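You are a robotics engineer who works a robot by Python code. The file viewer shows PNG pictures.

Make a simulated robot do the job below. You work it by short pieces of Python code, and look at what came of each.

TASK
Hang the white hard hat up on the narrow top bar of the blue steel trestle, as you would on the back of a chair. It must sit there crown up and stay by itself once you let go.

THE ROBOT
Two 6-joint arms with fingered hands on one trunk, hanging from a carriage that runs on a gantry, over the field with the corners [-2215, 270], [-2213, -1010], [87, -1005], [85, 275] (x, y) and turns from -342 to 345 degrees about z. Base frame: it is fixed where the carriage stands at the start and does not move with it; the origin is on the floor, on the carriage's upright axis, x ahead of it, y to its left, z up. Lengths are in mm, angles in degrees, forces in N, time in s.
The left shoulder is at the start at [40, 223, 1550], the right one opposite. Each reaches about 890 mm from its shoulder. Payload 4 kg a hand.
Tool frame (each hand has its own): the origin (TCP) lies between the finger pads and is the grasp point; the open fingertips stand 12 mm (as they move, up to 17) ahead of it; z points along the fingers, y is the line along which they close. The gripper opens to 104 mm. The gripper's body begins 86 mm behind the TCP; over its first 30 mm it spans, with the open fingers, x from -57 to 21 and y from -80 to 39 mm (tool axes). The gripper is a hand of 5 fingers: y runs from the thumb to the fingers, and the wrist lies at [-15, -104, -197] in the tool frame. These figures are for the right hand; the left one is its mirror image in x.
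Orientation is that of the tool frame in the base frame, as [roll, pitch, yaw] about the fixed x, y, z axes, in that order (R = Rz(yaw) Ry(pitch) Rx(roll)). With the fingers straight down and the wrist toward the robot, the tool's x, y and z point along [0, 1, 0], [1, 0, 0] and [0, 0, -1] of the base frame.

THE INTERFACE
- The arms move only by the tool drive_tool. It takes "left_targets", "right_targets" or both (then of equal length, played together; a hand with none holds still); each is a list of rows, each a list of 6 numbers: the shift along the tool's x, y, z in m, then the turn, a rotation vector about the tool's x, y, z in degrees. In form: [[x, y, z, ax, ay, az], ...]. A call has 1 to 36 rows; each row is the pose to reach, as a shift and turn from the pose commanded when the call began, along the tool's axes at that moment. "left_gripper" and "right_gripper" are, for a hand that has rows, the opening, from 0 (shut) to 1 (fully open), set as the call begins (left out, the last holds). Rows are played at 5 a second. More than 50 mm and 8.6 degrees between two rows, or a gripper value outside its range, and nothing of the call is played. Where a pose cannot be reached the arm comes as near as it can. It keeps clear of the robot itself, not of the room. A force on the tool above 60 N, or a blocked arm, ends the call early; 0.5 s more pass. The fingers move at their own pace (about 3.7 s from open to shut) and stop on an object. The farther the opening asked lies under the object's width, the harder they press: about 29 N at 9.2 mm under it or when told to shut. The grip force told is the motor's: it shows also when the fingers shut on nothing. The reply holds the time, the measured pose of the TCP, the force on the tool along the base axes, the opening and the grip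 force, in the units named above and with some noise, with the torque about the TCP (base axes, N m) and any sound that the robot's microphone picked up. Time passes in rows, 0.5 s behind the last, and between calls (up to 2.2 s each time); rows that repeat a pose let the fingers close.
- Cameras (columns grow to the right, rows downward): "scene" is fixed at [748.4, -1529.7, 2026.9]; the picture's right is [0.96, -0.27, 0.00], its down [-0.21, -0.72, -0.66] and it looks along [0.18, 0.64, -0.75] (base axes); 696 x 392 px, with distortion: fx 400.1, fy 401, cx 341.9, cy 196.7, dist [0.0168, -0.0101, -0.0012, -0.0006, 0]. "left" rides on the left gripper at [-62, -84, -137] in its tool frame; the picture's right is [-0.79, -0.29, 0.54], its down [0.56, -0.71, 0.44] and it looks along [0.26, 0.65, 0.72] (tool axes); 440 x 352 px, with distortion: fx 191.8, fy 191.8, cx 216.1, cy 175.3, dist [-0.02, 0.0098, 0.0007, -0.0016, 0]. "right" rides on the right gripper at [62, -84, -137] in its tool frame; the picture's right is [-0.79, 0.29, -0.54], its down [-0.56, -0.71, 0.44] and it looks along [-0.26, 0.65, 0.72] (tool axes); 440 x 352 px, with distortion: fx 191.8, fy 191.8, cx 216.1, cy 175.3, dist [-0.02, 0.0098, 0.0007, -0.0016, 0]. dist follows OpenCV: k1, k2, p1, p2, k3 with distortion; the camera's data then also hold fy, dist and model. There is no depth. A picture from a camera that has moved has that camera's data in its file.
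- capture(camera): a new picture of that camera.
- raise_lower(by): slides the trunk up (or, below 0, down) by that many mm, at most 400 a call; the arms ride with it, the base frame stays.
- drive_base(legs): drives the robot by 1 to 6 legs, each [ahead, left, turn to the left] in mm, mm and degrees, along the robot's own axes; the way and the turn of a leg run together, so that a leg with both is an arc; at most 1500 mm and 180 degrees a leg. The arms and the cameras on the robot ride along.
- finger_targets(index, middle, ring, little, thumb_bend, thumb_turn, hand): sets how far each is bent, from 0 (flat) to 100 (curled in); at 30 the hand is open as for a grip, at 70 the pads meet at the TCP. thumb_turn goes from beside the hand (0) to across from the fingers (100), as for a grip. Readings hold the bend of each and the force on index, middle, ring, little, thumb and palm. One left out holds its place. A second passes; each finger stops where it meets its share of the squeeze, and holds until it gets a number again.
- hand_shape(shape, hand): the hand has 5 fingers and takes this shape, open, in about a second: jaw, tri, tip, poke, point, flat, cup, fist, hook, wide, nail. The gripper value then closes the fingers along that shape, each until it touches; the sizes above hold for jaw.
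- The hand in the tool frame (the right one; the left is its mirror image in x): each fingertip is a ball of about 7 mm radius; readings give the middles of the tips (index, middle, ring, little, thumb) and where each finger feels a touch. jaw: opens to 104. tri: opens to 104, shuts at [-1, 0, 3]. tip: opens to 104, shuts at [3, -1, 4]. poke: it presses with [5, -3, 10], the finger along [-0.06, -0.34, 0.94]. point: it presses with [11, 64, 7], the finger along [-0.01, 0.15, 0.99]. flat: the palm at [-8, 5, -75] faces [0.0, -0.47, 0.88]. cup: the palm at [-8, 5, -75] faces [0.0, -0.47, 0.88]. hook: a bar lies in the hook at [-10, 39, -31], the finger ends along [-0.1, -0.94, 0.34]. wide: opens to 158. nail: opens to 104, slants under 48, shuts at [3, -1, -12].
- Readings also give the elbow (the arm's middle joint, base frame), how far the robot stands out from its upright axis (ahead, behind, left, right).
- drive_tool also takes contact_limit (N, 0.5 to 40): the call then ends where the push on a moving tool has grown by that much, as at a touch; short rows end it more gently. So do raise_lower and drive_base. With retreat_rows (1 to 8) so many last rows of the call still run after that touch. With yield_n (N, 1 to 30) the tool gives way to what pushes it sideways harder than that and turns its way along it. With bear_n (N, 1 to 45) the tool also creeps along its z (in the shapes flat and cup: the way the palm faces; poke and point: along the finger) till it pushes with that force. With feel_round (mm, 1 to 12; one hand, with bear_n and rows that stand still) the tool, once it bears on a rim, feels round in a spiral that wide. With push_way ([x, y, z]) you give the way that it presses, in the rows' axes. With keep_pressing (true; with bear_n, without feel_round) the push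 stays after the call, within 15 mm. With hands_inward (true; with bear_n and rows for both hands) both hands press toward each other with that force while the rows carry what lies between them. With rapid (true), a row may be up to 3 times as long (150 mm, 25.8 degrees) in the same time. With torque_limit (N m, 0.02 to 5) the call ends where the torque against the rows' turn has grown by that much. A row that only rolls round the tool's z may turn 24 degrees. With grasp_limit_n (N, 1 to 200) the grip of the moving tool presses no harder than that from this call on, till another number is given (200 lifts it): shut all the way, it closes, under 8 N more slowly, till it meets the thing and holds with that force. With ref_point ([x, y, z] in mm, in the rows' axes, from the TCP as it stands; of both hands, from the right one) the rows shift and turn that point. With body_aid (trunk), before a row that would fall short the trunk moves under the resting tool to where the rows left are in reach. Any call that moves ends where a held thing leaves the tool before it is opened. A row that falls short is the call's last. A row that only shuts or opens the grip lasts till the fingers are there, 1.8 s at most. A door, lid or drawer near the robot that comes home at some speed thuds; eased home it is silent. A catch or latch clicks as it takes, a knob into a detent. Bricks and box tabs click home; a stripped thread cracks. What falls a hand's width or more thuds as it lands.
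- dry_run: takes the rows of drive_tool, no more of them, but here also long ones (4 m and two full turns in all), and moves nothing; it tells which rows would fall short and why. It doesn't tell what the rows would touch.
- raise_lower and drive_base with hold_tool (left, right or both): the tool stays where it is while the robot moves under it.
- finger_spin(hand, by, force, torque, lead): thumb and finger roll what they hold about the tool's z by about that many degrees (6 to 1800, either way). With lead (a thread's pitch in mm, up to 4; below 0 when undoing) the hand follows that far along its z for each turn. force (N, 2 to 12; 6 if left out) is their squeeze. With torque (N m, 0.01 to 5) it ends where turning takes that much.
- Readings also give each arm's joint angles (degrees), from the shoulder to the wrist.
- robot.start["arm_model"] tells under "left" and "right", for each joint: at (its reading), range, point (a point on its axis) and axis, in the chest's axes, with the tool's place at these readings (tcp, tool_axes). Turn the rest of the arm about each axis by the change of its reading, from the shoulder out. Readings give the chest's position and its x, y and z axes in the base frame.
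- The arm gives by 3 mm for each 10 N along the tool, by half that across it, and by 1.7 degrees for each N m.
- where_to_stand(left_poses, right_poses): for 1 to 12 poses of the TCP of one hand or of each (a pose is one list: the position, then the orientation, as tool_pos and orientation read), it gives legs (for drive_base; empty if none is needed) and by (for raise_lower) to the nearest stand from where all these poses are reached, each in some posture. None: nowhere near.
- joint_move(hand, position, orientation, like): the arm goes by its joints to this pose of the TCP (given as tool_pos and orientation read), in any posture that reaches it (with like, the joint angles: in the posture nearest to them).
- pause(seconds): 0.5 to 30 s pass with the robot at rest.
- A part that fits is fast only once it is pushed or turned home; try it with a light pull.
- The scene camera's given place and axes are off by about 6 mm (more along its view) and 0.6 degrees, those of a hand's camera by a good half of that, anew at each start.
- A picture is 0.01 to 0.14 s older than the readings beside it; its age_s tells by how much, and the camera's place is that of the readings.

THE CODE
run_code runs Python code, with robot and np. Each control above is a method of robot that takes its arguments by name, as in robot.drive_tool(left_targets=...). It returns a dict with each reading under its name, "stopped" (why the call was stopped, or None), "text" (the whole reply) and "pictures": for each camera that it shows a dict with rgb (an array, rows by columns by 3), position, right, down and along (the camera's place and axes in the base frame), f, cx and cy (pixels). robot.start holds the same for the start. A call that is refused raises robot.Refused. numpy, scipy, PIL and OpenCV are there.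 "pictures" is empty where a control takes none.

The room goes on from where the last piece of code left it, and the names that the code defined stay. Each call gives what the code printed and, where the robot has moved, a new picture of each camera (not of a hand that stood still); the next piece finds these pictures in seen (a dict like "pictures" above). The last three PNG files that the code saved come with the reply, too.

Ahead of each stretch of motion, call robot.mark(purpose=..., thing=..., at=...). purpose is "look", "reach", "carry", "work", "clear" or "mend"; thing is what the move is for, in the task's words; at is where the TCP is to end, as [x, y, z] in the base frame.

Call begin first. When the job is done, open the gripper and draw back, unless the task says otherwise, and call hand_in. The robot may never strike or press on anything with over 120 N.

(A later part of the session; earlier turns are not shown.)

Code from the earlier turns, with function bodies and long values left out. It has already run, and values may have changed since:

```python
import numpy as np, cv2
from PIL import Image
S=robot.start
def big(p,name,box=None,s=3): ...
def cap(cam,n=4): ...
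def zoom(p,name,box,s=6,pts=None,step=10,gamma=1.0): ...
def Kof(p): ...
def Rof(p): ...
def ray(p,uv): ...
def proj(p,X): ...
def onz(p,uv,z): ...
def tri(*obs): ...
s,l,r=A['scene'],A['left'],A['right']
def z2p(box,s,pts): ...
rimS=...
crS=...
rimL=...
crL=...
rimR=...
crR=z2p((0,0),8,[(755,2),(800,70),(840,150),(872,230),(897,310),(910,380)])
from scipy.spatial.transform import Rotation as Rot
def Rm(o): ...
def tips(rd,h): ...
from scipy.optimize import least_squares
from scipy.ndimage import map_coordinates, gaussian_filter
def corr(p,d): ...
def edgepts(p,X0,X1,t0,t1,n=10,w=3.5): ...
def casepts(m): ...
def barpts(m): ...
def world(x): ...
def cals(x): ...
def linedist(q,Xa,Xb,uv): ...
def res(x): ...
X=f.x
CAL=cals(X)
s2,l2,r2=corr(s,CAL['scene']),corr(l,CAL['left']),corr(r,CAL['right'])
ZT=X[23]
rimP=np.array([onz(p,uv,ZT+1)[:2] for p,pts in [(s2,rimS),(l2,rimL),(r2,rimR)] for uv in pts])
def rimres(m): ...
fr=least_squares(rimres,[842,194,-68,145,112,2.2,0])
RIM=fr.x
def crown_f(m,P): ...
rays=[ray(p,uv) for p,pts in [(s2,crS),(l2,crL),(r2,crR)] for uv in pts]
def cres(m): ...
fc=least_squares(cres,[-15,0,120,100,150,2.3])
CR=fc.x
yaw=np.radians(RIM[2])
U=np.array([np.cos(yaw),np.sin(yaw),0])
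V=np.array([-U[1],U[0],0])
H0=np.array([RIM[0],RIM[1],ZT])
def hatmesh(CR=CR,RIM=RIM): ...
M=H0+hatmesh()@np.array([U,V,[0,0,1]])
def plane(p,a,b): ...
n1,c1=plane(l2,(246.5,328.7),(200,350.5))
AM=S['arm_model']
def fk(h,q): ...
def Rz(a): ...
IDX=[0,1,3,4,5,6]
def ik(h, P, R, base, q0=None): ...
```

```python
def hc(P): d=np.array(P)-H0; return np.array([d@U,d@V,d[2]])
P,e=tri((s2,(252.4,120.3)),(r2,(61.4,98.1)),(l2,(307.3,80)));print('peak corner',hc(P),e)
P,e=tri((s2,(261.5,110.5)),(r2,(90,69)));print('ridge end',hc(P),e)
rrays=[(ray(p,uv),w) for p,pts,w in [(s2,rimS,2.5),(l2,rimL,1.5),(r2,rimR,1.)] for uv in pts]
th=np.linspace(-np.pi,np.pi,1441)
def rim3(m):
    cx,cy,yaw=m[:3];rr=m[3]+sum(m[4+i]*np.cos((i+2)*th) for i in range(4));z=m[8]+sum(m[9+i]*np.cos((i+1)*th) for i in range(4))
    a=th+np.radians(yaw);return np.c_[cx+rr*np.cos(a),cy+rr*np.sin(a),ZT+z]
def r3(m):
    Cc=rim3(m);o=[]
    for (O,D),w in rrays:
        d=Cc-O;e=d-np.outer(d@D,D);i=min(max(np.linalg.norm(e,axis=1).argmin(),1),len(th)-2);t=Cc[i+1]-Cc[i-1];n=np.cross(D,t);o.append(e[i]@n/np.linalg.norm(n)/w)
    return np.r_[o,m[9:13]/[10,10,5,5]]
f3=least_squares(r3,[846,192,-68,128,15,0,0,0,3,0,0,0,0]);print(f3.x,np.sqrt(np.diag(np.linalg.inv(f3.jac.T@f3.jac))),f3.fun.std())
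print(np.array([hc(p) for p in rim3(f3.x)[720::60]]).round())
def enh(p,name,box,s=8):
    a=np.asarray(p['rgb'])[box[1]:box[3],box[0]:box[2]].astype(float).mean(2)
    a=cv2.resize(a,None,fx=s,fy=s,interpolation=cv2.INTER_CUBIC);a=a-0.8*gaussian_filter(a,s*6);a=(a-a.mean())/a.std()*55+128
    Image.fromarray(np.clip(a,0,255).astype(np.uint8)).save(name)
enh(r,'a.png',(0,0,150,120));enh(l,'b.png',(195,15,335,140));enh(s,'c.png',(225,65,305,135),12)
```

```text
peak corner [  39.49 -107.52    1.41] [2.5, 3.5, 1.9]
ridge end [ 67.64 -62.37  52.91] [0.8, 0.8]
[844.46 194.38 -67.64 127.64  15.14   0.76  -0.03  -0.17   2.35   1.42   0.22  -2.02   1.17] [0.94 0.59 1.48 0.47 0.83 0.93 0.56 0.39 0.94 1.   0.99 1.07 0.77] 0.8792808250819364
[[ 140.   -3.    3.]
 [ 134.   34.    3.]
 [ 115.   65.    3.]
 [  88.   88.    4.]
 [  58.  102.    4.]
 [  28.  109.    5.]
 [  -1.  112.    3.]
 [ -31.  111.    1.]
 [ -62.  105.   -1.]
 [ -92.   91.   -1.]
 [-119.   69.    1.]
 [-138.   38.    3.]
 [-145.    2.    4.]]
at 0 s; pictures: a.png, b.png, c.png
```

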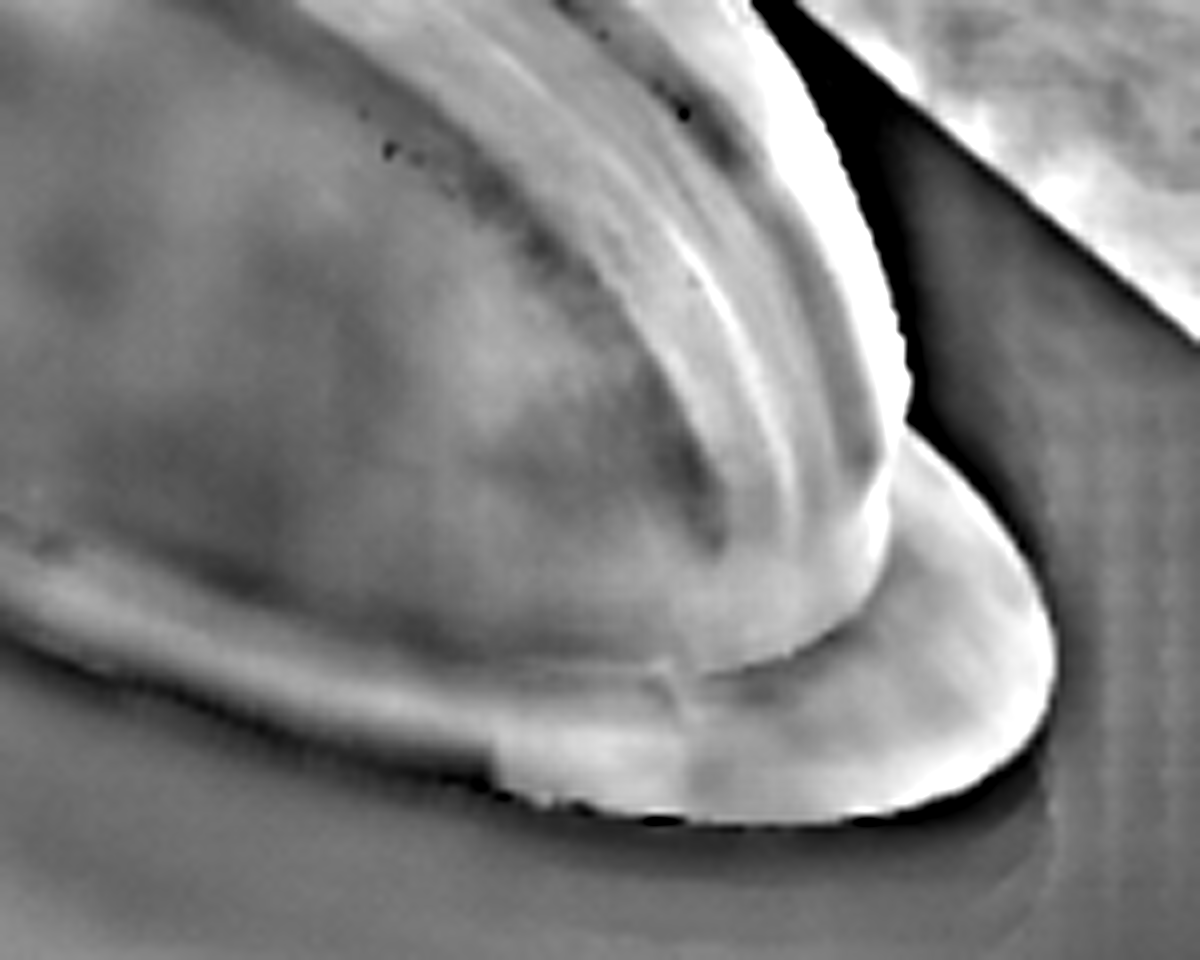

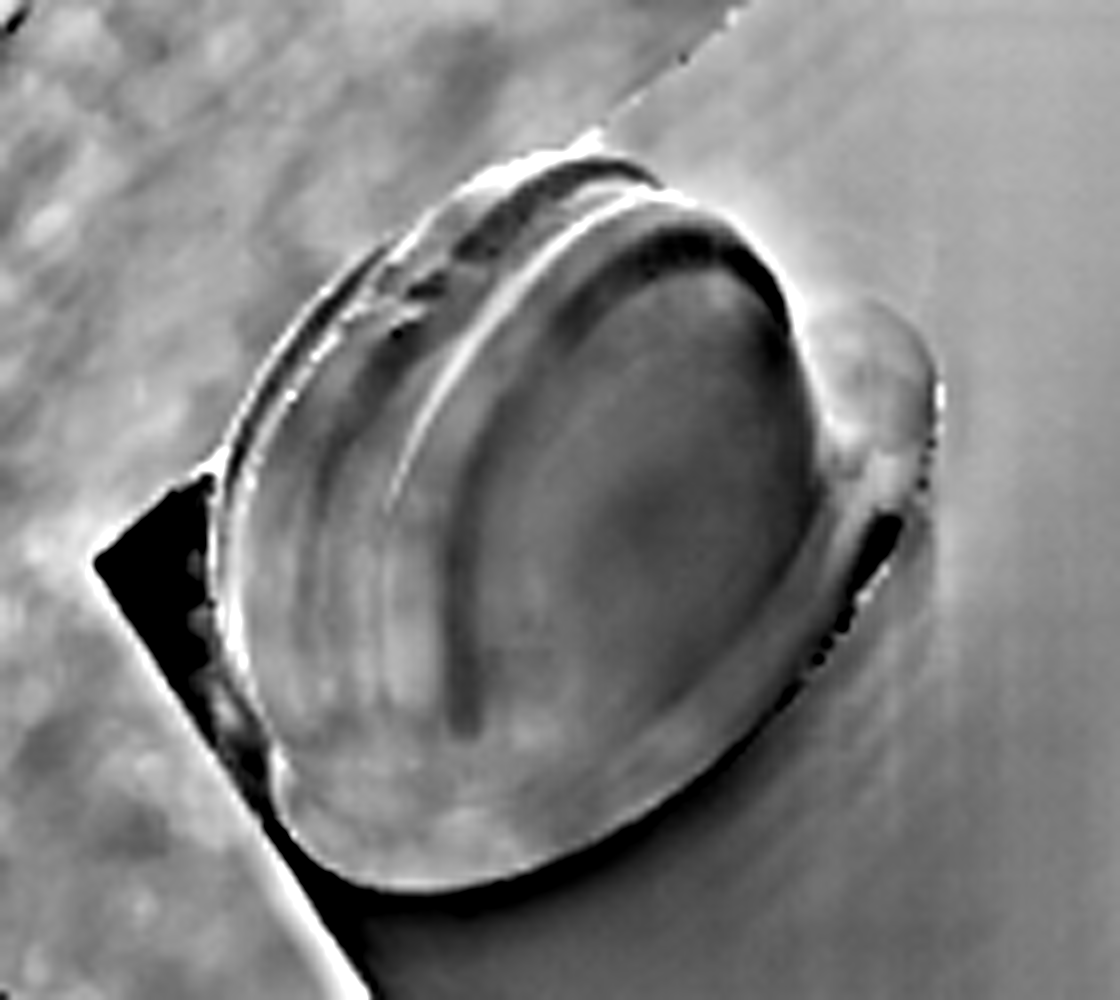

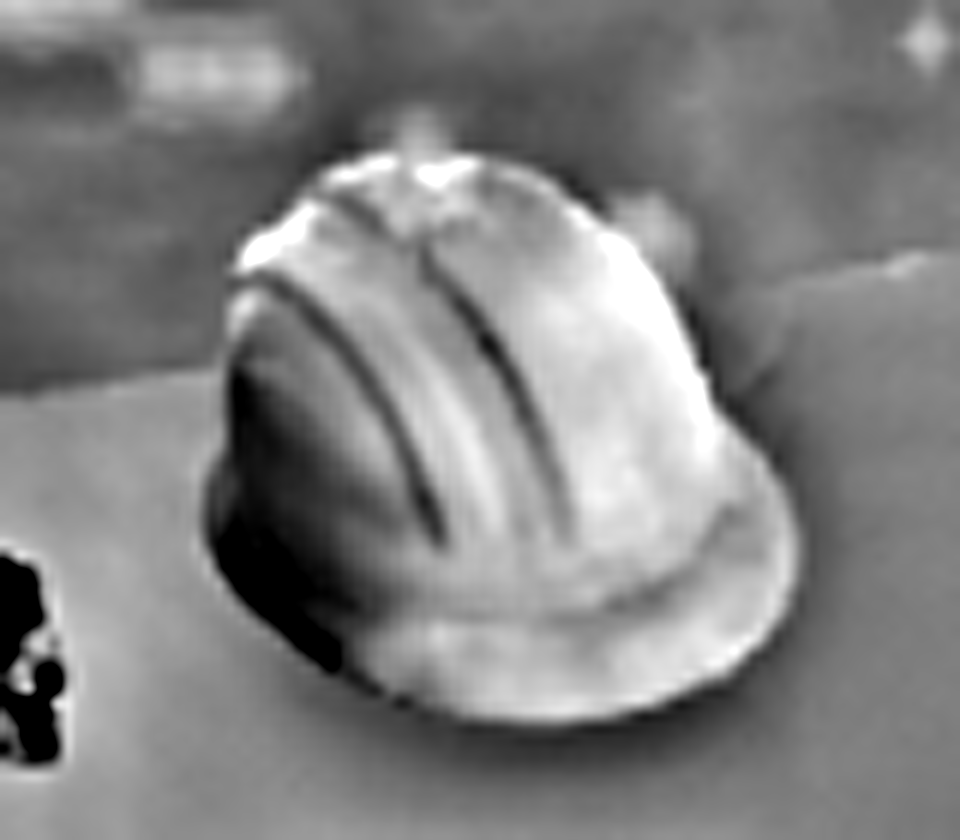

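```python
Z=np.array([0,0,1.])
CC=H0+CR[0]*U+CR[1]*V;print('crown centre',CC)
def rv(ax,a): return Rot.from_rotvec(np.array(ax,float)*np.radians(a)).as_matrix()
def handR(h,psi,gam,tau,rho):
    fw=Rz(psi)@[1,0,0];lf=Rz(psi)@[0,1,0]
    Rr=np.array([[0,0,1.],[1,0,0],[0,1,0]]).T
    Rr=Rz(-gam)@rv([1,0,0],-tau)@rv([0,1,0],-rho)@Rr
    if h=='left': Rr=np.diag([1,-1,1])@Rr@np.diag([-1,1,1])
    return Rz(psi)@Rr
TIPS={'right':np.array([[11,58,3],[-10,59,4],[-31,59,0],[-55,55,-18],[0,-60,2.]])};TIPS['left']=TIPS['right']*[-1,1,1]
def cdist(P):
    P=np.atleast_2d(P);f0=crown_f(CR,P);g=np.array([(crown_f(CR,P+e*.5)-crown_f(CR,P-e*.5)) for e in np.eye(3)]).T
    return (f0-1)/np.linalg.norm(g,axis=1),g/np.linalg.norm(g,axis=1)[:,None]
def grasp(h,psi,gam,tau,rho,h0):
    R=handR(h,psi,gam,tau,rho)
    def f(x):
        d,_=cdist(np.r_[x,ZT+h0]+TIPS[h]@R.T);return [d[:3].min()-7,d[4]-8]
    o=least_squares(f,(CC-100*R[:,2])[:2]);return np.r_[o.x,ZT+h0],R
for psi in [22,15]:
  for gam,tau,rho in [(15,15,10),(20,15,10),(20,15,0),(25,15,10)]:
    yb=CC[1]-(CC[0]-84)*np.tan(np.radians(psi));print('psi',psi,gam,tau,rho,'yb',yb)
    for h in ['left','right']:
        P,R=grasp(h,psi,gam,tau,rho,70);T=P+TIPS[h]@R.T
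        print(h,P,[hc(t).round().astype(int).tolist() for t in T],cdist(T)[0].round(1))
        for cz in [1250,1200,1150]:
            q,e,pts=ik(h,P,R,(84,yb,psi,cz),[50,10,0,40,80 if h=='left' else -80,-50,0]);print('   ',cz,q.round(),round(e,1),pts[3].round(),pts[5].round())
```

```text
crown centre [838.77 207.53 805.19]
psi 22 15 15 10 yb -97.41861644918154
left [786.56 286.7  875.19] [[-116, 38, 89], [-121, 42, 69], [-131, 43, 50], [-154, 38, 32], [-97, -75, 59]] [ 7.   7.1 13.1 30.6  8. ]
    1250 [ 55.   2.   0.  22.  95. -36. -28.] 27.4 [ 309.  250. 1077.] [565. 362. 916.]
    1200 [ 58.   3.   0.  22.  93. -39. -24.] 9.4 [ 317.  256. 1045.] [579. 377. 901.]
    1150 [ 53.   2.   0.  39.  79. -41.  -5.] 0.0 [306. 247. 970.] [587. 385. 894.]
right [857.16 114.59 875.19] [[83, 35, 89], [88, 38, 69], [98, 39, 50], [121, 32, 32], [59, -78, 59]] [ 7.   7.1 13.1 30.5  8. ]
    1250 [ 55.   2.   0.  22.  94. -36. -28.] 28.1 [ 487. -191. 1077.] [749. -94. 917.]
    1200 [ 58.   3.   0.  22.  92. -39. -24.] 10.1 [ 497. -190. 1045.] [770. -95. 902.]
    1150 [ 54.   2.   0.  38.  79. -41.  -6.] 0.0 [ 484. -190.  972.] [782. -95. 894.]
psi 22 20 15 10 yb -97.41861644918154
left [781.47 282.84 875.19] [[-119, 31, 89], [-125, 34, 69], [-135, 35, 50], [-157, 27, 32], [-91, -80, 59]] [ 7.   7.1 13.  30.5  8. ]
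    1250 [ 54.   2.   0.  22.  99. -33. -31.] 14.4 [ 307.  247. 1071.] [563. 352. 907.]
    1200 [ 50.   1.   0.  37.  84. -35. -13.] 0.0 [ 297.  238. 1003.] [574. 364. 894.]
    1150 [ 46.  -0.   0.  53.  66. -36.   7.] 0.0 [287. 223. 932.] [574. 364. 894.]
right [850.76 113.79 875.19] [[86, 28, 89], [92, 30, 69], [101, 30, 50], [124, 22, 32], [53, -82, 59]] [ 7.   7.  13.  30.5  8. ]
    1250 [ 54.   2.   0.  22.  99. -33. -31.] 15.0 [ 483. -190. 1071.] [741. -88. 907.]
    1200 [ 51.   1.   0.  36.  85. -35. -14.] 0.0 [ 472. -190. 1005.] [758. -89. 894.]
    1150 [ 46.  -0.   0.  53.  67. -36.   7.] 0.0 [ 453. -186.  933.] [758. -89. 894.]
psi 22 20 15 0 yb -97.41861644918154
left [781.8  283.32 875.19] [[-123, 34, 80], [-127, 33, 59], [-136, 30, 40], [-157, 19, 22], [-88, -79, 69]] [ 7.8  7.  11.8 28.4  8. ]
    1250 [ 55.   1.   0.  22.  88. -31. -14.] 6.3 [ 313.  242. 1078.] [569. 353. 917.]
    1200 [ 47.  -1.   0.  45.  65. -34.  13.] 0.0 [293. 221. 989.] [574. 358. 912.]
    1150 [ 45.  -2.   0.  56.  52. -38.  27.] 0.0 [289. 211. 930.] [574. 358. 912.]
right [851.34 113.63 875.19] [[90, 30, 80], [94, 29, 59], [103, 26, 40], [123, 13, 22], [50, -82, 69]] [ 7.8  7.  11.8 28.5  8. ]
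    1250 [ 55.   1.   0.  22.  88. -31. -14.] 6.9 [ 484. -182. 1078.] [746. -84. 917.]
    1200 [ 48.  -1.   0.  44.  65. -34.  12.] 0.0 [ 457. -181.  990.] [754. -84. 912.]
    1150 [ 46.  -2.   0.  56.  52. -38.  27.] 0.0 [ 447. -177.  931.] [754. -84. 912.]
psi 22 25 15 10 yb -97.41861644918154
left [776.59 278.52 875.19] [[-122, 24, 89], [-128, 27, 69], [-137, 26, 50], [-159, 17, 32], [-84, -84, 59]] [ 7.   7.  13.  30.6  8. ]
    1250 [ 53.   2.   0.  22. 105. -30. -36.] 2.1 [ 304.  243. 1065.] [561. 339. 896.]
    1200 [ 42.  -2.   0.  51.  70. -29.   1.] 0.0 [277. 211. 967.] [563. 341. 894.]
    1150 [ 41.  -3.   0.  61.  55. -32.  17.] 0.0 [275. 199. 910.] [563. 341. 894.]
right [844.19 113.46 875.19] [[88, 20, 89], [94, 22, 69], [104, 22, 50], [125, 11, 32], [46, -86, 59]] [ 7.   7.  13.  30.6  8. ]
    1250 [ 53.   2.   0.  22. 104. -30. -36.] 2.6 [ 479. -189. 1065.] [731. -80. 897.]
    1200 [ 43.  -2.   0.  50.  70. -29.   1.] 0.0 [ 438. -185.  968.] [734. -80. 894.]
    1150 [ 41.  -3.   0.  61.  55. -32.  17.] 0.0 [ 428. -178.  911.] [734. -80. 894.]
psi 15 15 15 10 yb 5.2889012318671575
left [794.   291.39 875.19] [[-110, 47, 89], [-115, 51, 69], [-125, 54, 50], [-148, 51, 32], [-106, -68, 59]] [ 7.   7.2 13.3 30.7  8. ]
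    1250 [ 53.   4.   0.  22.  99. -41. -32.] 4.6 [ 341.  329. 1067.] [604. 410. 898.]
    1200 [ 44.   2.   0.  49.  79. -41.  -6.] 0.0 [312. 311. 972.] [608. 414. 894.]
    1150 [ 42.   1.   0.  61.  68. -43.   9.] 0.0 [306. 303. 913.] [608. 414. 894.]
right [848.15 113.6  875.19] [[87, 25, 89], [93, 27, 69], [103, 27, 50], [124, 18, 32], [50, -84, 59]] [ 7.   7.  13.  30.6  8. ]
    1250 [ 53.   4.   0.  22.  99. -40. -32.] 8.6 [ 469. -145. 1069.] [738. -84. 902.]
    1200 [ 46.   2.   0.  44.  82. -41.  -9.] 0.0 [ 444. -145.  983.] [748. -85. 894.]
    1150 [ 43.   1.   0.  58.  69. -43.   7.] 0.0 [ 432. -141.  920.] [748. -85. 894.]
psi 15 20 15 10 yb 5.2889012318671575
left [788.64 288.13 875.19] [[-114, 41, 89], [-119, 44, 69], [-129, 46, 50], [-152, 42, 32], [-100, -73, 59]] [ 7.   7.1 13.2 30.6  8. ]
    1250 [ 42.   2.   0.  43.  88. -34. -17.] 0.0 [ 306.  306. 1014.] [592. 394. 894.]
    1200 [ 38.  -0.   0.  59.  69. -36.   4.] 0.0 [291. 291. 946.] [592. 394. 894.]
    1150 [ 37.  -1.   0.  68.  58. -39.  17.] 0.0 [290. 283. 894.] [592. 394. 894.]
right [841.51 113.47 875.19] [[89, 17, 89], [95, 19, 69], [105, 18, 50], [126, 7, 32], [43, -88, 59]] [ 7.   7.  13.  30.7  8. ]
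    1250 [ 45.   2.   0.  38.  92. -35. -21.] 0.0 [ 438. -143. 1027.] [724. -76. 894.]
    1200 [ 39.   0.   0.  56.  71. -35.   2.] 0.0 [ 414. -138.  953.] [724. -76. 894.]
    1150 [ 38.  -1.   0.  66.  59. -39.  16.] 0.0 [ 408. -132.  899.] [724. -76. 894.]
psi 15 20 15 0 yb 5.2889012318671575
left [789.07 288.45 875.19] [[-117, 44, 80], [-122, 44, 59], [-131, 42, 40], [-153, 33, 22], [-97, -73, 69]] [ 7.7  7.  11.8 28.3  8. ]
    1250 [ 39.  -1.   0.  50.  68. -33.   9.] 0.0 [ 299.  289. 1003.] [592. 388. 912.]
    1200 [ 37.  -2.   0.  62.  54. -37.  24.] 0.0 [292. 278. 944.] [592. 388. 912.]
    1150 [ 37.  -3.   0.  70.  46. -42.  34.] 0.0 [293. 273. 894.] [592. 388. 912.]
right [842.03 113.18 875.19] [[93, 19, 80], [97, 17, 59], [106, 13, 40], [125, -2, 22], [40, -87, 69]] [ 7.8  7.  11.9 28.8  8. ]
    1250 [ 41.  -0.   0.  47.  70. -33.   6.] 0.0 [ 421. -132. 1011.] [721. -71. 912.]
    1200 [ 38.  -2.   0.  60.  56. -37.  23.] 0.0 [ 407. -127.  949.] [721. -71. 912.]
    1150 [ 38.  -3.   0.  68.  47. -42.  33.] 0.0 [ 404. -122.  899.] [721. -71. 912.]
psi 15 25 15 10 yb 5.2889012318671575
left [783.48 284.44 875.19] [[-118, 34, 89], [-123, 37, 69], [-133, 38, 50], [-156, 32, 32], [-94, -78, 59]] [ 7.   7.1 13.1 30.5  8. ]
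    1250 [ 36.  -1.   0.  54.  77. -28.  -6.] 0.0 [283. 283. 988.] [579. 372. 894.]
    1200 [ 33.  -3.   0.  66.  59. -31.  12.] 0.0 [276. 269. 929.] [579. 372. 894.]
    1150 [ 33.  -4.   0.  74.  48. -35.  24.] 0.0 [278. 261. 880.] [579. 372. 894.]
right [834.68 113.87 875.19] [[90, 9, 89], [97, 11, 69], [106, 9, 50], [126, -4, 32], [35, -91, 59]] [ 7.1  7.  13.  30.9  8. ]
    1250 [ 37.  -1.   0.  52.  79. -28.  -9.] 0.0 [ 403. -136.  994.] [701. -65. 894.]
    1200 [ 34.  -3.   0.  64.  60. -31.  11.] 0.0 [ 388. -127.  934.] [701. -65. 894.]
    1150 [ 34.  -4.   0.  72.  49. -35.  23.] 0.0 [ 385. -119.  884.] [701. -65. 894.]
at 0 s; pictures: none, as the robot has not moved
```

```python
ch=np.array(S['chest position'])
for h,uv in [('right',(168.5,90.7)),('left',(116.5,27.5))]:
    w=ch+AM[h]['point'][5];ax=np.array(AM[h]['axis'][5]);ts=np.arange(0,150,1.);e=np.linalg.norm(proj(s2,w+ts[:,None]*ax)-uv,axis=1);print(h,'cap at',ts[e.argmin()],e.min(),'mm/px',((w-s2['position'])@s2['along'])/400)
psi=22;BASE=(82,CC[1]-(CC[0]-82)*np.tan(np.radians(psi)),psi);print(BASE)
cur={h:(np.r_[BASE[:2],0]+Rz(psi)@np.array(S[h+'_tool_pos']),Rz(psi)@Rm(S[h+'_orientation'])) for h in ['left','right']}
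for h in cur:
    q=None;print(h,cur[h][0],hc(cur[h][0]))
    for cz in [1550,1450,1350,1250,1180]:
        q,e,pts=ik(h,*cur[h],(*BASE,cz),q);print('  ',cz,q.round(),round(e,1),pts[3].round(),pts[5].round())
    P,R=grasp(h,psi,20,16,5,71);sg=1 if h=='right' else -1;Pp=P+sg*U*45+Z*20
    for t in np.linspace(0,1,7):
        Rt=Rot.from_rotvec(t*Rot.from_matrix(R@cur[h][1].T).as_rotvec()).as_matrix()@cur[h][1];Pt=cur[h][0]*(1-t)+Pp*t
        q,e,pts=ik(h,Pt,Rt,(*BASE,1180),q);print('  t',round(t,2),q.round(),round(e,1),pts[3].round(),pts[5].round(),cdist(Pt+TIPS[h]@Rt.T)[0].min().round())
def pose6(P,R): return list(map(float,P))+list(map(float,Rot.from_matrix(R).as_euler('xyz',degrees=True)))
print(robot.where_to_stand(left_poses=[pose6(*grasp('left',psi,20,16,5,71))],right_poses=[pose6(*grasp('right',psi,20,16,5,71))]))
```

```text
right cap at 30.0 0.4156505560839396 mm/px 3.559304832552545
left cap at 95.0 0.29391124379562683 mm/px 4.306917315212354
(82, np.float64(-98.22666890085182), 22)
left [ 330.68  405.84 1048.8 ] [-400.4  -389.05  243.61]
   1550 [-13.  23.   0. 111.  17. -59.   9.] 0.0 [ -54.  234. 1235.] [ 228.  381. 1246.]
   1450 [-13.  35.   0. 126.  23. -72.  20.] 0.0 [ -68.  293. 1167.] [ 228.  381. 1246.]
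   1350 [-12.  57.   0. 137.  35. -75.  39.] 0.0 [ -80.  389. 1161.] [ 228.  381. 1246.]
   1250 [  0.  75.   0. 142.  52. -80.  51.] 9.6 [ -61.  443. 1162.] [ 241.  375. 1248.]
   1180 [ 14.  80.   0. 141.  66. -85.  51.] 7.5 [ -51.  454. 1130.] [ 238.  377. 1249.]
  t 0.0 [ 14.  80.   0. 141.  66. -85.  51.] 7.5 [ -51.  454. 1130.] [ 238.  377. 1249.] 408.0
  t 0.17 [  24.   45.    0.  133.   52. -101.   41.] 0.0 [ 61. 398. 971.] [ 277.  397. 1208.] 339.0
  t 0.33 [ 27.  29.   0. 123.  43. -96.  37.] 0.0 [124. 340. 925.] [ 328.  409. 1163.] 272.0
  t 0.5 [ 29.  19.   0. 111.  40. -85.  36.] 0.0 [162. 296. 909.] [ 380.  417. 1111.] 207.0
  t 0.67 [ 31.  12.   0.  97.  40. -71.  34.] 0.0 [194. 264. 907.] [ 435.  418. 1053.] 146.0
  t 0.83 [ 36.   7.   0.  80.  46. -55.  30.] 0.0 [230. 244. 921.] [493. 413. 991.] 92.0
  t 1.0 [ 47.   3.   0.  52.  65. -39.  13.] 0.0 [278. 244. 966.] [557. 401. 927.] 41.0
right [ 698.55  -14.03 1015.6 ] [ 130.71 -217.16  210.41]
   1550 [ 21. -14.   0.  67. -17. -51.   7.] 0.0 [ 308. -159. 1248.] [ 607.  -67. 1213.]
   1450 [ 22. -17.   0.  83. -17. -69.   2.] 0.0 [ 306. -142. 1156.] [ 607.  -67. 1213.]
   1350 [ 28. -19.   0.  93. -19. -84.  -1.] 0.0 [ 327. -117. 1078.] [ 607.  -67. 1213.]
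   1250 [ 38. -21.   0.  97. -21. -98.  -3.] 0.0 [ 364.  -94. 1015.] [ 607.  -67. 1213.]
   1180 [  47.  -21.    0.   97.  -21. -107.   -3.] 0.0 [394. -82. 982.] [ 607.  -67. 1213.]
  t 0.0 [  47.  -21.    0.   97.  -21. -107.   -3.] 0.0 [394. -82. 982.] [ 607.  -67. 1213.] 153.0
  t 0.17 [  45.  -14.    0.   96.   -6. -101.    9.] 0.0 [ 410. -115.  966.] [ 640.  -90. 1181.] 128.0
  t 0.33 [ 43.  -8.   0.  93.   7. -91.  19.] 0.0 [ 419. -148.  951.] [ 670. -110. 1141.] 104.0
  t 0.5 [ 41.  -4.   0.  88.  19. -79.  26.] 0.0 [ 424. -176.  941.] [ 699. -125. 1094.] 83.0
  t 0.67 [ 40.  -1.   0.  80.  30. -65.  29.] 0.0 [ 430. -195.  938.] [ 725. -133. 1042.] 66.0
  t 0.83 [ 42.   2.   0.  69.  43. -51.  26.] 0.0 [ 440. -205.  944.] [ 750. -134.  986.] 56.0
  t 1.0 [ 47.   3.   0.  50.  66. -39.  12.] 0.0 [ 464. -207.  970.] [ 773. -127.  927.] 40.0
{'stopped': None, 'text': 'legs: [[85.0, 74.4, 0.0], [0.0, 0.0, 15.0]]\nby: -600.0', 'legs': [[85.0, 74.4, 0.0], [0.0, 0.0, 15.0]], 'by': -600.0, 'pictures': {}}
at 0 s; pictures: scene
```

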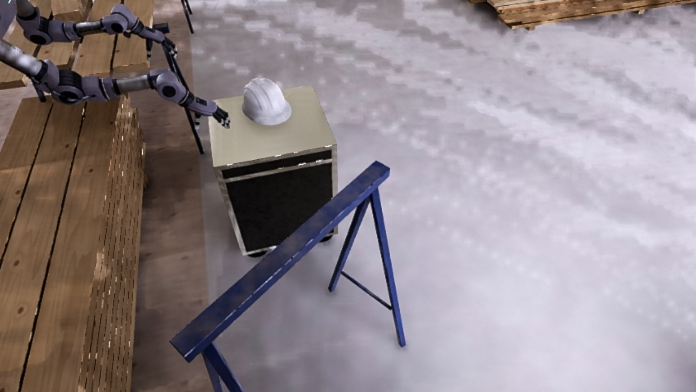

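```python
cur={h:(np.array(S[h+'_tool_pos']),Rm(S[h+'_orientation'])) for h in ['left','right']}
for h in cur:
    q=None;print(h,cur[h][0],hc(cur[h][0]))
    for cz in [1550,1450,1350,1250,1180]:
        q,e,pts=ik(h,*cur[h],(*BASE,cz),q);print('  ',cz,q.round(),round(e,1),pts[3].round(),pts[5].round())
    P,R=grasp(h,psi,20,16,5,71);sg=1 if h=='right' else -1;Pp=P+sg*U*45+Z*20
    for t in np.linspace(0,1,7):
        Rt=Rot.from_rotvec(t*Rot.from_matrix(R@cur[h][1].T).as_rotvec()).as_matrix()@cur[h][1];Pt=cur[h][0]*(1-t)+Pp*t
        q,e,pts=ik(h,Pt,Rt,(*BASE,1180),q);print('  t',round(t,2),q.round(),round(e,1),pts[3].round(),pts[5].round(),cdist(Pt+TIPS[h]@Rt.T)[0].min().round())
```

```text
left [ 419.4  374.2 1048.8] [-336.26 -320.07  243.61]
   1550 [  3.  15.   0. 101.  27. -68. -20.] 0.0 [  44.  222. 1219.] [ 315.  389. 1246.]
   1450 [  6.  19.   0. 115.  30. -82. -11.] 0.0 [  50.  253. 1130.] [ 315.  389. 1246.]
   1350 [ 14.  25.   0. 124.  36. -96.  -2.] 0.0 [  77.  296. 1054.] [ 315.  389. 1246.]
   1250 [  26.   29.    0.  128.   45. -110.    6.] 0.0 [122. 339. 994.] [ 315.  389. 1246.]
   1180 [  36.   33.    0.  129.   55. -115.   13.] 6.3 [145. 372. 966.] [ 309.  394. 1242.]
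  t 0.0 [  36.   33.    0.  129.   55. -115.   13.] 6.3 [145. 372. 966.] [ 309.  394. 1242.] 316.0
  t 0.17 [  37.   24.    0.  119.   47. -109.   15.] 0.0 [179. 334. 946.] [ 353.  408. 1205.] 262.0
  t 0.33 [ 35.  19.   0. 110.  45. -96.  18.] 0.0 [190. 310. 933.] [ 391.  422. 1157.] 211.0
  t 0.5 [ 35.  15.   0. 100.  45. -83.  21.] 0.0 [203. 286. 926.] [ 429.  429. 1104.] 163.0
  t 0.67 [ 36.  10.   0.  89.  46. -69.  23.] 0.0 [220. 265. 925.] [ 469.  428. 1046.] 118.0
  t 0.83 [ 39.   6.   0.  74.  51. -54.  23.] 0.0 [243. 249. 934.] [511. 418. 987.] 80.0
  t 1.0 [ 47.   3.   0.  52.  65. -39.  13.] 0.0 [278. 244. 966.] [557. 401. 927.] 41.0
right [ 603.2 -152.9 1015.6] [ 220.56 -359.65  210.41]
   1550 [ -3. -11.   0.  96. -25. -59.  25.] 0.0 [ 190. -227. 1211.] [ 498. -168. 1213.]
   1450 [  0. -14.   0. 112. -25. -76.  16.] 0.0 [ 201. -199. 1117.] [ 498. -168. 1213.]
   1350 [ 10. -18.   0. 122. -29. -93.   8.] 0.0 [ 242. -162. 1032.] [ 498. -168. 1213.]
   1250 [  24.  -19.    0.  126.  -34. -110.    1.] 0.0 [ 310. -125.  966.] [ 498. -168. 1213.]
   1180 [  34.  -23.    0.  126.  -43. -115.   -6.] 12.9 [343. -90. 935.] [ 488. -157. 1204.]
  t 0.0 [  34.  -23.    0.  126.  -43. -115.   -6.] 12.9 [343. -90. 935.] [ 488. -157. 1204.] 306.0
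  t 0.17 [  34.  -12.    0.  122.  -18. -115.   15.] 2.9 [ 372. -142.  918.] [ 540. -172. 1182.] 252.0
  t 0.33 [  32.   -6.    0.  116.    0. -104.   30.] 0.0 [ 382. -181.  906.] [ 587. -177. 1147.] 200.0
  t 0.5 [ 31.  -1.   0. 108.  13. -88.  38.] 0.0 [ 388. -207.  900.] [ 632. -175. 1101.] 151.0
  t 0.67 [ 32.   1.   0.  95.  24. -71.  40.] 0.0 [ 398. -218.  905.] [ 679. -167. 1048.] 108.0
  t 0.83 [ 36.   2.   0.  78.  38. -53.  34.] 0.0 [ 420. -217.  921.] [ 726. -151.  990.] 73.0
  t 1.0 [ 47.   3.   0.  50.  66. -39.  12.] 0.0 [ 464. -207.  970.] [ 773. -127.  927.] 40.0
at 0 s; pictures: none, as the robot has not moved
```

```python
def arcleg(b0,b1):
    d=(Rz(-b0[2])@np.r_[b1[0]-b0[0],b1[1]-b0[1],0]);a=b1[2]-b0[2];k=np.sinc(np.radians(a/2)/np.pi)
    v=Rz(-a/2)@d/k;return [float(v[0]),float(v[1]),float(a)]
G={h:grasp(h,psi,20,16,5,71) for h in ['left','right']}
robot.mark(purpose='reach',thing='white hard hat',at=[float(v) for v in G['right'][0]])
leg=arcleg((0,0,0),(80,-98,22));print(leg)
o1=robot.drive_base(legs=[leg]);print(o1['text'])
B1={c:cap(c,3) for c in ['left','right']}
if not o1['stopped']:
    o2=robot.raise_lower(by=-200,hold_tool='both');print(o2['text'])
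```

```text
[60.20002805383453, -112.1518772207085, 22.0]
clock: 1.8
left_tool_pos: [327.1, 406.1, 1047.5]
left_orientation: [-179.9, 0.1, 112.5]
left_force: [0.3, -0.5, -0.3]
left_ft_torque: [0.01, 0.0, 0.05]
left_finger_gap: 103.6
left_finger_force: 0.2
left_shape: jaw
left_bend: [30.0, 30.0, 30.0, 30.0, 30.0, 98.0]
left_finger forces: [0.0, 0.0, 0.1, 0.1, 0.0, 0.0]
left_fingertips: [[-11.2, 58.7, 3.3], [10.6, 58.0, 3.3], [31.1, 58.9, 0.0], [55.1, 54.5, -18.1], [-0.5, -59.0, 1.8]]
left_joint angles: [-13.1, 23.4, 0.0, 110.6, 17.2, -59.3, 9.3]
left_elbow: [-54.2, 229.3, 1237.1]
right_tool_pos: [699.0, -12.1, 1017.5]
right_orientation: [-180.0, 0.1, 112.4]
right_force: [-0.6, -0.7, 0.4]
right_ft_torque: [-0.02, 0.01, -0.01]
right_finger_gap: 103.7
right_finger_force: 0.1
right_shape: jaw
right_bend: [30.0, 30.0, 30.0, 30.0, 30.0, 98.0]
right_finger forces: [0.0, 0.1, 0.0, 0.0, 0.1, 0.1]
right_fingertips: [[10.4, 56.9, 2.6], [-9.3, 58.5, 4.4], [-31.3, 59.2, -0.8], [-55.2, 55.2, -17.4], [0.5, -59.5, 1.6]]
right_joint angles: [20.8, -13.7, 0.0, 66.8, -16.9, -51.5, 6.8]
right_elbow: [308.7, -159.2, 1247.8]
trunk travel left (down, up): [-723.0, 77.0]
robot x, y, heading: [83.3, -98.5, 22.7]
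stands out: [680.0, 94.0, 437.0, 290.0]
chest position: [82.8, -100.4, 1550.0]
chest axes: [[0.9241, 0.3823, 0.0001], [-0.3823, 0.9241, -0.0001], [-0.0001, 0.0, 1.0]]
clock: 2.5
left_tool_pos: [327.2, 406.0, 1047.9]
left_orientation: [180.0, 0.1, 112.5]
left_force: [-1.1, 0.6, -0.4]
left_ft_torque: [-0.01, 0.0, 0.02]
left_finger_gap: 103.6
left_finger_force: 0.1
left_shape: jaw
left_bend: [30.0, 30.0, 30.0, 30.0, 30.0, 98.0]
left_finger forces: [0.0, 0.0, 0.0, 0.1, 0.0, 0.0]
left_fingertips: [[-11.2, 58.7, 3.3], [10.6, 58.0, 3.3], [31.1, 58.9, 0.0], [55.1, 54.5, -18.1], [-0.5, -59.0, 1.8]]
left_joint angles: [-13.2, 23.9, 0.0, 111.5, 17.4, -60.0, 9.8]
left_elbow: [-55.7, 232.4, 1234.5]
right_tool_pos: [699.4, -13.1, 1018.0]
right_orientation: [-180.0, 0.2, 112.4]
right_force: [-0.3, 0.6, 0.1]
right_ft_torque: [-0.04, -0.01, 0.0]
right_finger_gap: 103.7
right_finger_force: 0.0
right_shape: jaw
right_bend: [30.0, 30.0, 30.0, 30.0, 30.0, 98.0]
right_finger forces: [0.0, 0.1, 0.1, 0.1, 0.0, 0.1]
right_fingertips: [[10.4, 56.9, 2.6], [-9.3, 58.5, 4.4], [-31.3, 59.2, -0.8], [-55.2, 55.2, -17.4], [0.5, -59.5, 1.6]]
right_joint angles: [20.8, -13.8, 0.0, 68.0, -16.8, -52.5, 6.5]
right_elbow: [308.7, -160.5, 1241.9]
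right hand out of reach, approached as far as the arm can: row 1
the right upper arm leant on something, up to 16 N
trunk travel left (down, up): [-715.0, 85.0]
robot x, y, heading: [83.6, -98.8, 22.7]
stands out: [680.0, 94.0, 437.0, 290.0]
chest position: [81.5, -101.3, 1544.5]
chest axes: [[0.9239, 0.3827, 0.0001], [-0.3827, 0.9239, 0.0], [-0.0001, 0.0, 1.0]]
at 2 s; pictures: scene, right, left
```

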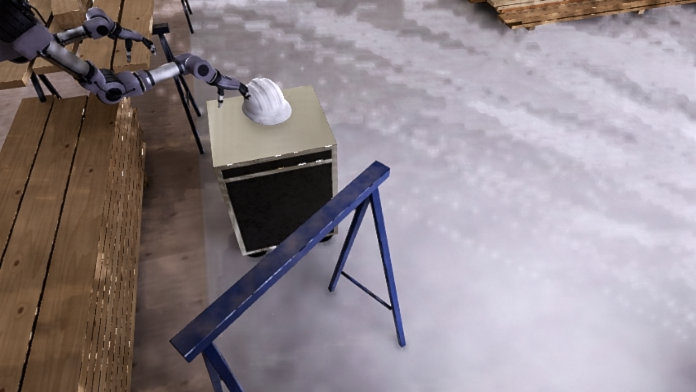

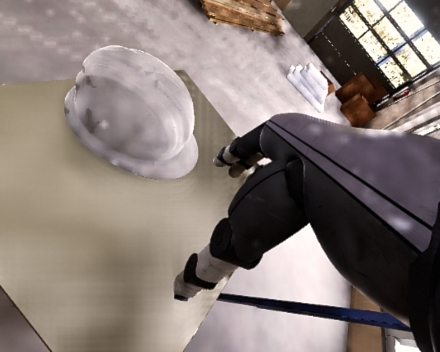

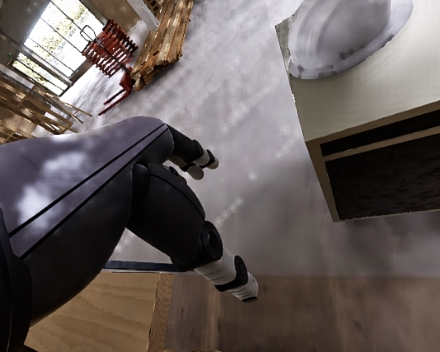

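```python
rd=o2
def base_of(rd):
    c=rd['chest position'];a=rd['chest axes'][0];return (c[0],c[1],np.degrees(np.arctan2(a[1],a[0])),c[2])
def pose_of(rd,h): return np.array(rd[h+'_tool_pos'],float),Rm(rd[h+'_orientation'])
def slerp(Ra,Rb,t): return Rot.from_rotvec(t*Rot.from_matrix(Rb@Ra.T).as_rotvec()).as_matrix()@Ra
b=base_of(rd);print(b)
SG={'left':-1,'right':1}
cur={h:pose_of(rd,h) for h in SG}
for h in SG:
    P,R=G[h]
    for back,zz,fr_ in [(200,1030,1),(200,1030,.6),(160,1030,.6),(160,1060,.8)]:
        Pm=P+SG[h]*U*70-V*back;Pm[2]=zz;Rmid=slerp(cur[h][1],R,fr_);q=rd[h+'_joint angles'];print(h,back,zz,fr_,Pm)
        for cz in [1544,1400,1280,1180]:
            q,e,pts=ik(h,Pm,Rmid,(*b[:3],cz),q);print('  ',cz,q.round(),round(e,1),pts[3].round(),pts[5].round())
rb=corr(B1['right'],CAL['right']);lb=corr(B1['left'],CAL['left'])
W=world(X);CP=np.array([W[k] for k in ['NR','FR','FL','NL']])
zoom(rb,'a.png',(50,30,215,195),7,pts=proj(rb,np.vstack([M,CP])))
zoom(lb,'b.png',(265,0,440,150),7,pts=proj(lb,np.vstack([M,CP])))
```

```text
(81.5, -101.3, np.float64(22.500428213830993), 1544.5)
left 200 1030 1 [ 570.51  267.94 1030.  ]
   1544 [ 14.   9.   0.  62. 101. -37. -23.] 0.0 [ 116.  215. 1222.] [ 363.  345. 1061.]
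   1400 [  7.   8.   0.  97.  63. -40.  23.] 0.0 [  80.  191. 1065.] [ 363.  345. 1061.]
   1280 [ 10.   8.   0. 113.  48. -51.  44.] 0.0 [100. 198. 950.] [ 363.  345. 1061.]
   1180 [ 19.   8.   0. 121.  41. -63.  57.] 0.0 [142. 218. 867.] [ 363.  345. 1061.]
left 200 1030 0.6 [ 570.51  267.94 1030.  ]
   1544 [ 12.   1.   0.  79.  41. -43.   6.] 0.0 [ 124.  165. 1214.] [ 392.  329. 1150.]
   1400 [ 13.   0.   0. 103.  29. -63.  23.] 0.0 [ 131.  162. 1071.] [ 392.  329. 1150.]
   1280 [ 21.  -0.   0. 114.  26. -81.  33.] 0.0 [175. 179. 971.] [ 392.  329. 1150.]
   1180 [ 33.  -0.   0. 118.  26. -95.  40.] 0.0 [229. 201. 907.] [ 392.  329. 1150.]
left 160 1030 0.6 [ 607.26  283.75 1030.  ]
   1544 [ 20.   1.   0.  68.  43. -41.   3.] 0.0 [ 165.  182. 1231.] [ 429.  345. 1150.]
   1400 [ 19.   0.   0.  93.  30. -61.  22.] 0.0 [ 165.  177. 1086.] [ 429.  345. 1150.]
   1280 [ 27.   0.   0. 105.  26. -78.  31.] 0.0 [202. 191. 987.] [ 429.  345. 1150.]
   1180 [ 37.   0.   0. 109.  26. -91.  38.] 0.0 [248. 209. 924.] [ 429.  345. 1150.]
left 160 1060 0.8 [ 607.26  283.75 1060.  ]
   1544 [ 18.   5.   0.  71.  63. -39.   1.] 0.0 [ 146.  200. 1227.] [ 411.  358. 1137.]
   1400 [ 17.   4.   0.  96.  43. -53.  28.] 0.0 [ 142.  194. 1080.] [ 411.  358. 1137.]
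   1280 [ 24.   5.   0. 108.  37. -68.  41.] 0.0 [176. 209. 979.] [ 411.  358. 1137.]
   1180 [ 34.   5.   0. 113.  35. -81.  50.] 0.0 [222. 230. 913.] [ 411.  358. 1137.]
right 200 1030 1 [ 694.97  -29.23 1030.  ]
   1544 [ 14.  11.   0.  62. 103. -37. -23.] 0.0 [ 332. -308. 1224.] [ 599. -229. 1061.]
   1400 [  7.  10.   0.  97.  64. -39.  23.] 0.0 [ 290. -319. 1067.] [ 599. -229. 1061.]
   1280 [ 10.  10.   0. 113.  48. -50.  46.] 0.0 [ 310. -314.  952.] [ 599. -229. 1061.]
   1180 [ 18.  11.   0. 121.  42. -62.  59.] 0.0 [ 353. -302.  869.] [ 599. -229. 1061.]
right 200 1030 0.6 [ 694.97  -29.23 1030.  ]
   1544 [ 12.   3.   0.  79.  42. -42.   6.] 0.0 [ 304. -268. 1214.] [ 610. -198. 1150.]
   1400 [ 13.   2.   0. 102.  31. -62.  24.] 0.0 [ 307. -265. 1072.] [ 610. -198. 1150.]
   1280 [ 21.   3.   0. 114.  28. -80.  34.] 0.0 [ 351. -249.  970.] [ 610. -198. 1150.]
   1180 [ 33.   3.   0. 118.  28. -94.  41.] 0.0 [ 405. -228.  907.] [ 610. -198. 1150.]
right 160 1030 0.6 [ 731.71  -13.41 1030.  ]
   1544 [ 20.   2.   0.  68.  44. -41.   3.] 0.0 [ 344. -250. 1231.] [ 646. -182. 1150.]
   1400 [ 19.   2.   0.  93.  31. -60.  22.] 0.0 [ 341. -249. 1086.] [ 646. -182. 1150.]
   1280 [ 27.   2.   0. 105.  28. -77.  32.] 0.0 [ 377. -235.  987.] [ 646. -182. 1150.]
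   1180 [ 37.   2.   0. 109.  27. -90.  38.] 0.0 [ 423. -216.  924.] [ 646. -182. 1150.]
right 160 1060 0.8 [ 731.71  -13.41 1060.  ]
   1544 [ 18.   6.   0.  71.  64. -38.   1.] 0.0 [ 342. -276. 1228.] [ 643. -203. 1137.]
   1400 [ 17.   6.   0.  96.  44. -53.  29.] 0.0 [ 336. -277. 1081.] [ 643. -203. 1137.]
   1280 [ 24.   7.   0. 108.  38. -67.  42.] 0.0 [ 371. -266.  979.] [ 643. -203. 1137.]
   1180 [ 34.   7.   0. 112.  36. -80.  50.] 0.0 [ 419. -249.  913.] [ 643. -203. 1137.]
at 2 s; pictures: a.png, b.png
```

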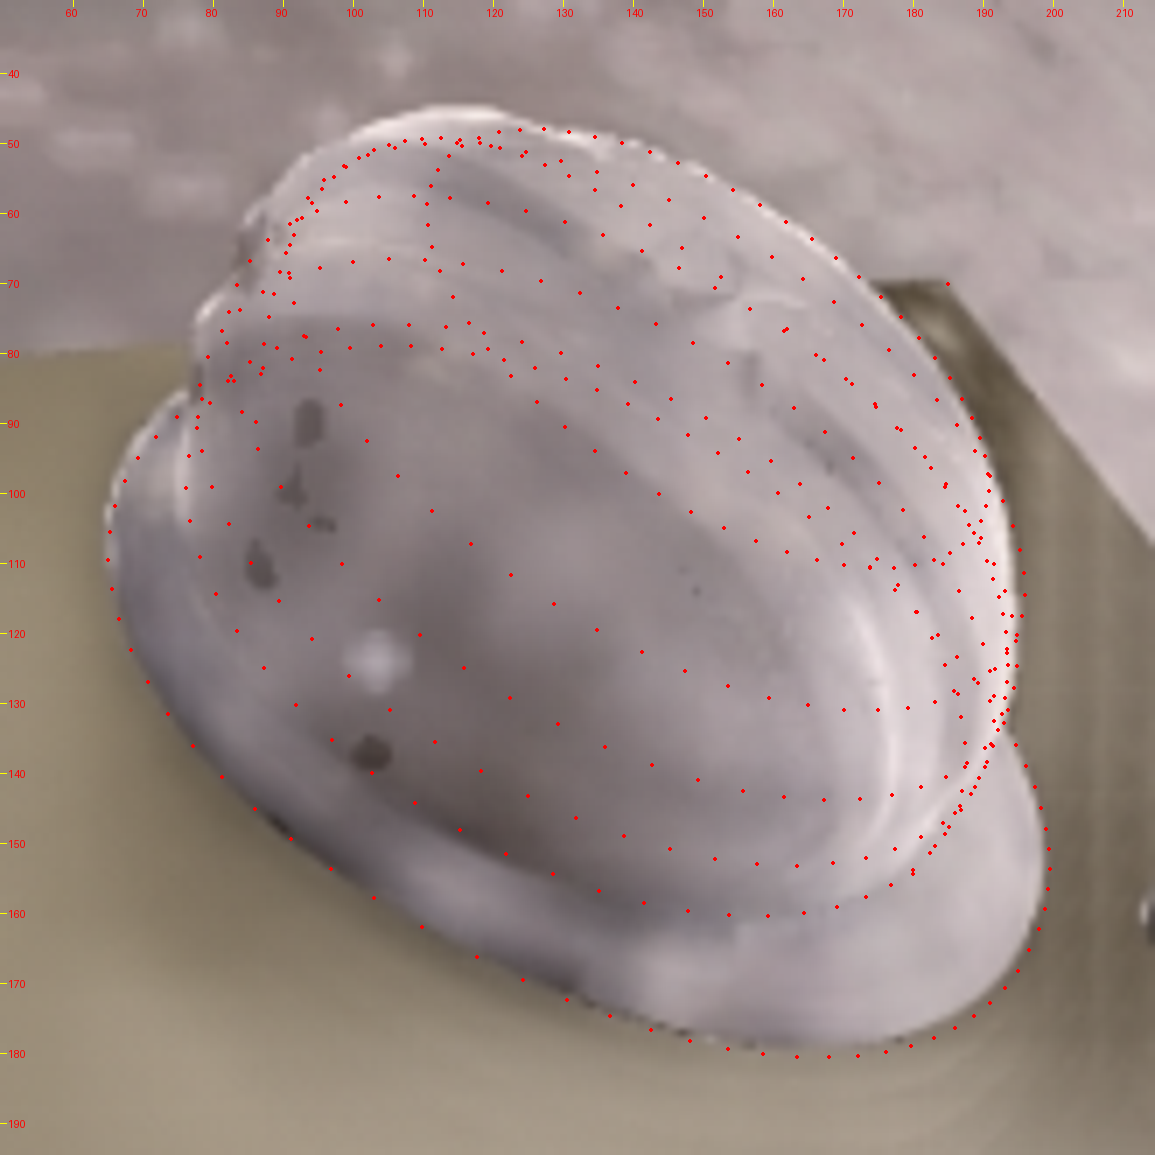

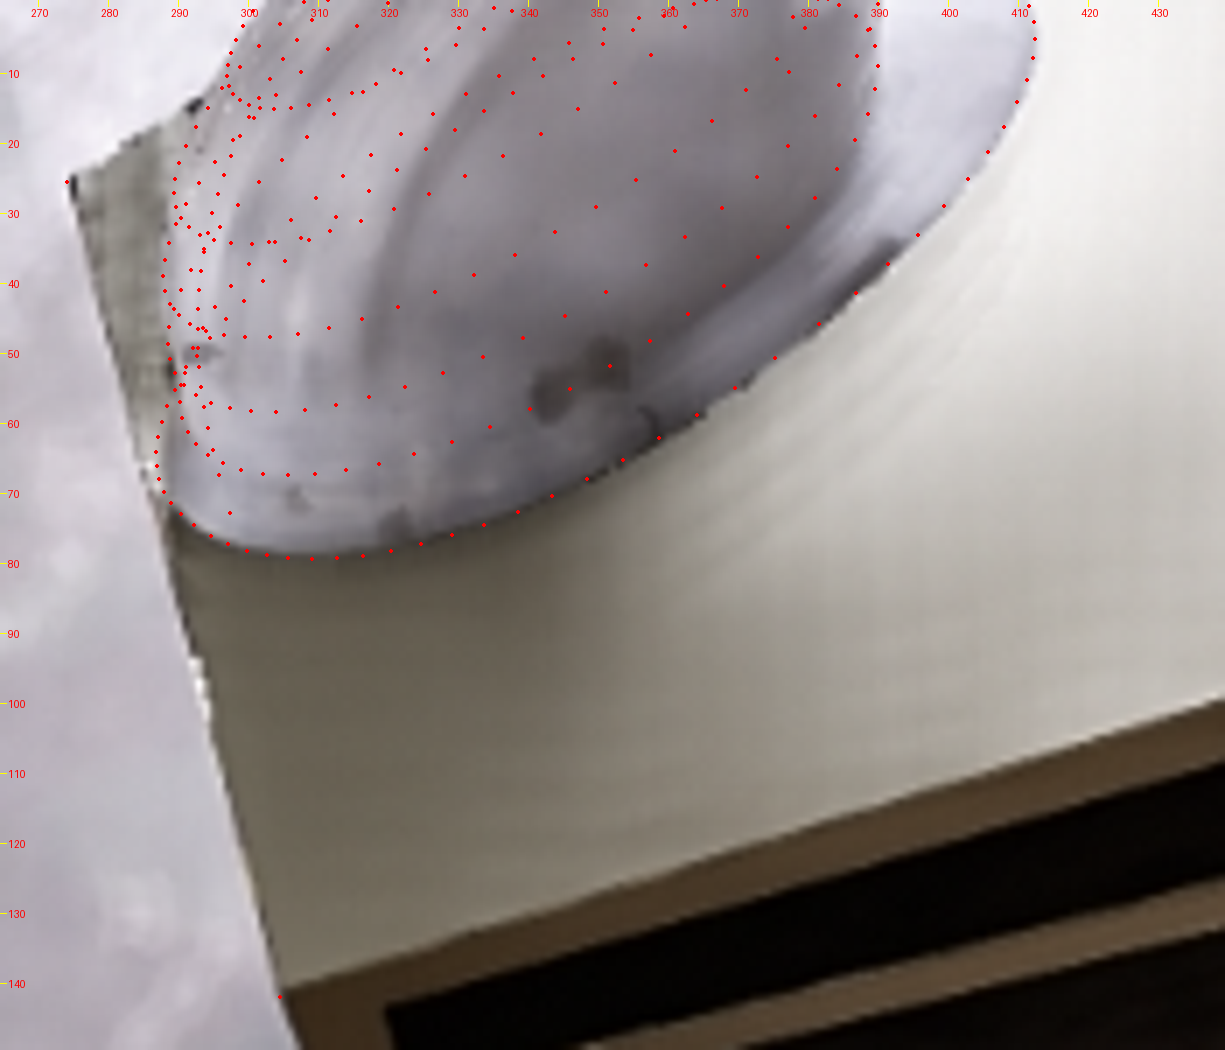

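```python
def rows_for(P0,R0,poses):
    return [list(map(float,R0.T@(P-P0)/1000))+list(map(float,np.degrees(Rot.from_matrix(R0.T@R).as_rotvec()))) for P,R in poses]
def ease(n):
    t=np.arange(1,n+1)/n;return .5*t+.5*(3*t*t-2*t**3)
def brief(o):
    print('stopped',o['stopped'])
    for ln in o['text'].split('\n'):
        if not any(k in ln for k in ['shape','stands out','finger_gap','finger_force:']): print(ln)
rows={};MID={}
for h in SG:
    P,R=G[h];Pm=P+SG[h]*U*80-V*160;Pm[2]=1030;Rmid=slerp(cur[h][1],R,.75);MID[h]=(Pm,Rmid)
    poses=[(cur[h][0]*(1-t)+Pm*t,slerp(cur[h][1],Rmid,t)) for t in ease(12)]
    rows[h]=rows_for(*cur[h],poses);q=rd[h+'_joint angles']
    for p in poses[::2]:
        q,e,pts=ik(h,*p,b,q);print(h,q.round(),round(e,1))
dr=robot.dry_run(left_targets=rows['left'],right_targets=rows['right']);print(dr['text'])
```

```text
left [-11.  23.   0. 110.  19. -60.  10.] 0.0
left [ -6.  19.   0. 106.  24. -58.  10.] 0.0
left [ -0.  15.   0.  99.  31. -55.  10.] 0.0
left [  6.  11.   0.  90.  39. -50.   8.] 0.0
left [ 12.   8.   0.  79.  49. -44.   4.] 0.0
left [ 18.   6.   0.  69.  60. -39.  -2.] 0.0
right [ 21. -13.   0.  69. -13. -52.   6.] 0.0
right [ 20. -10.   0.  71.  -2. -51.   7.] 0.0
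right [ 19.  -5.   0.  73.  12. -49.   7.] 0.0
right [ 19.  -1.   0.  72.  28. -45.   6.] 0.0
right [ 19.   3.   0.  69.  45. -41.   3.] 0.0
right [ 20.   6.   0.  65.  60. -38.  -3.] 0.0
every row is in reach
left fingertips at the last pose, as now bent (base frame): [[654.0, 319.0, 1043.0], [650.0, 330.0, 1026.0], [642.0, 343.0, 1011.0], [623.0, 364.0, 1001.0], [556.0, 257.0, 1023.0]]
right fingertips at the last pose, as now bent (base frame): [[790.0, -4.0, 1042.0], [794.0, -14.0, 1024.0], [798.0, -29.0, 1009.0], [799.0, -58.0, 999.0], [677.0, -28.0, 1021.0]]
at 2 s; pictures: scene
```

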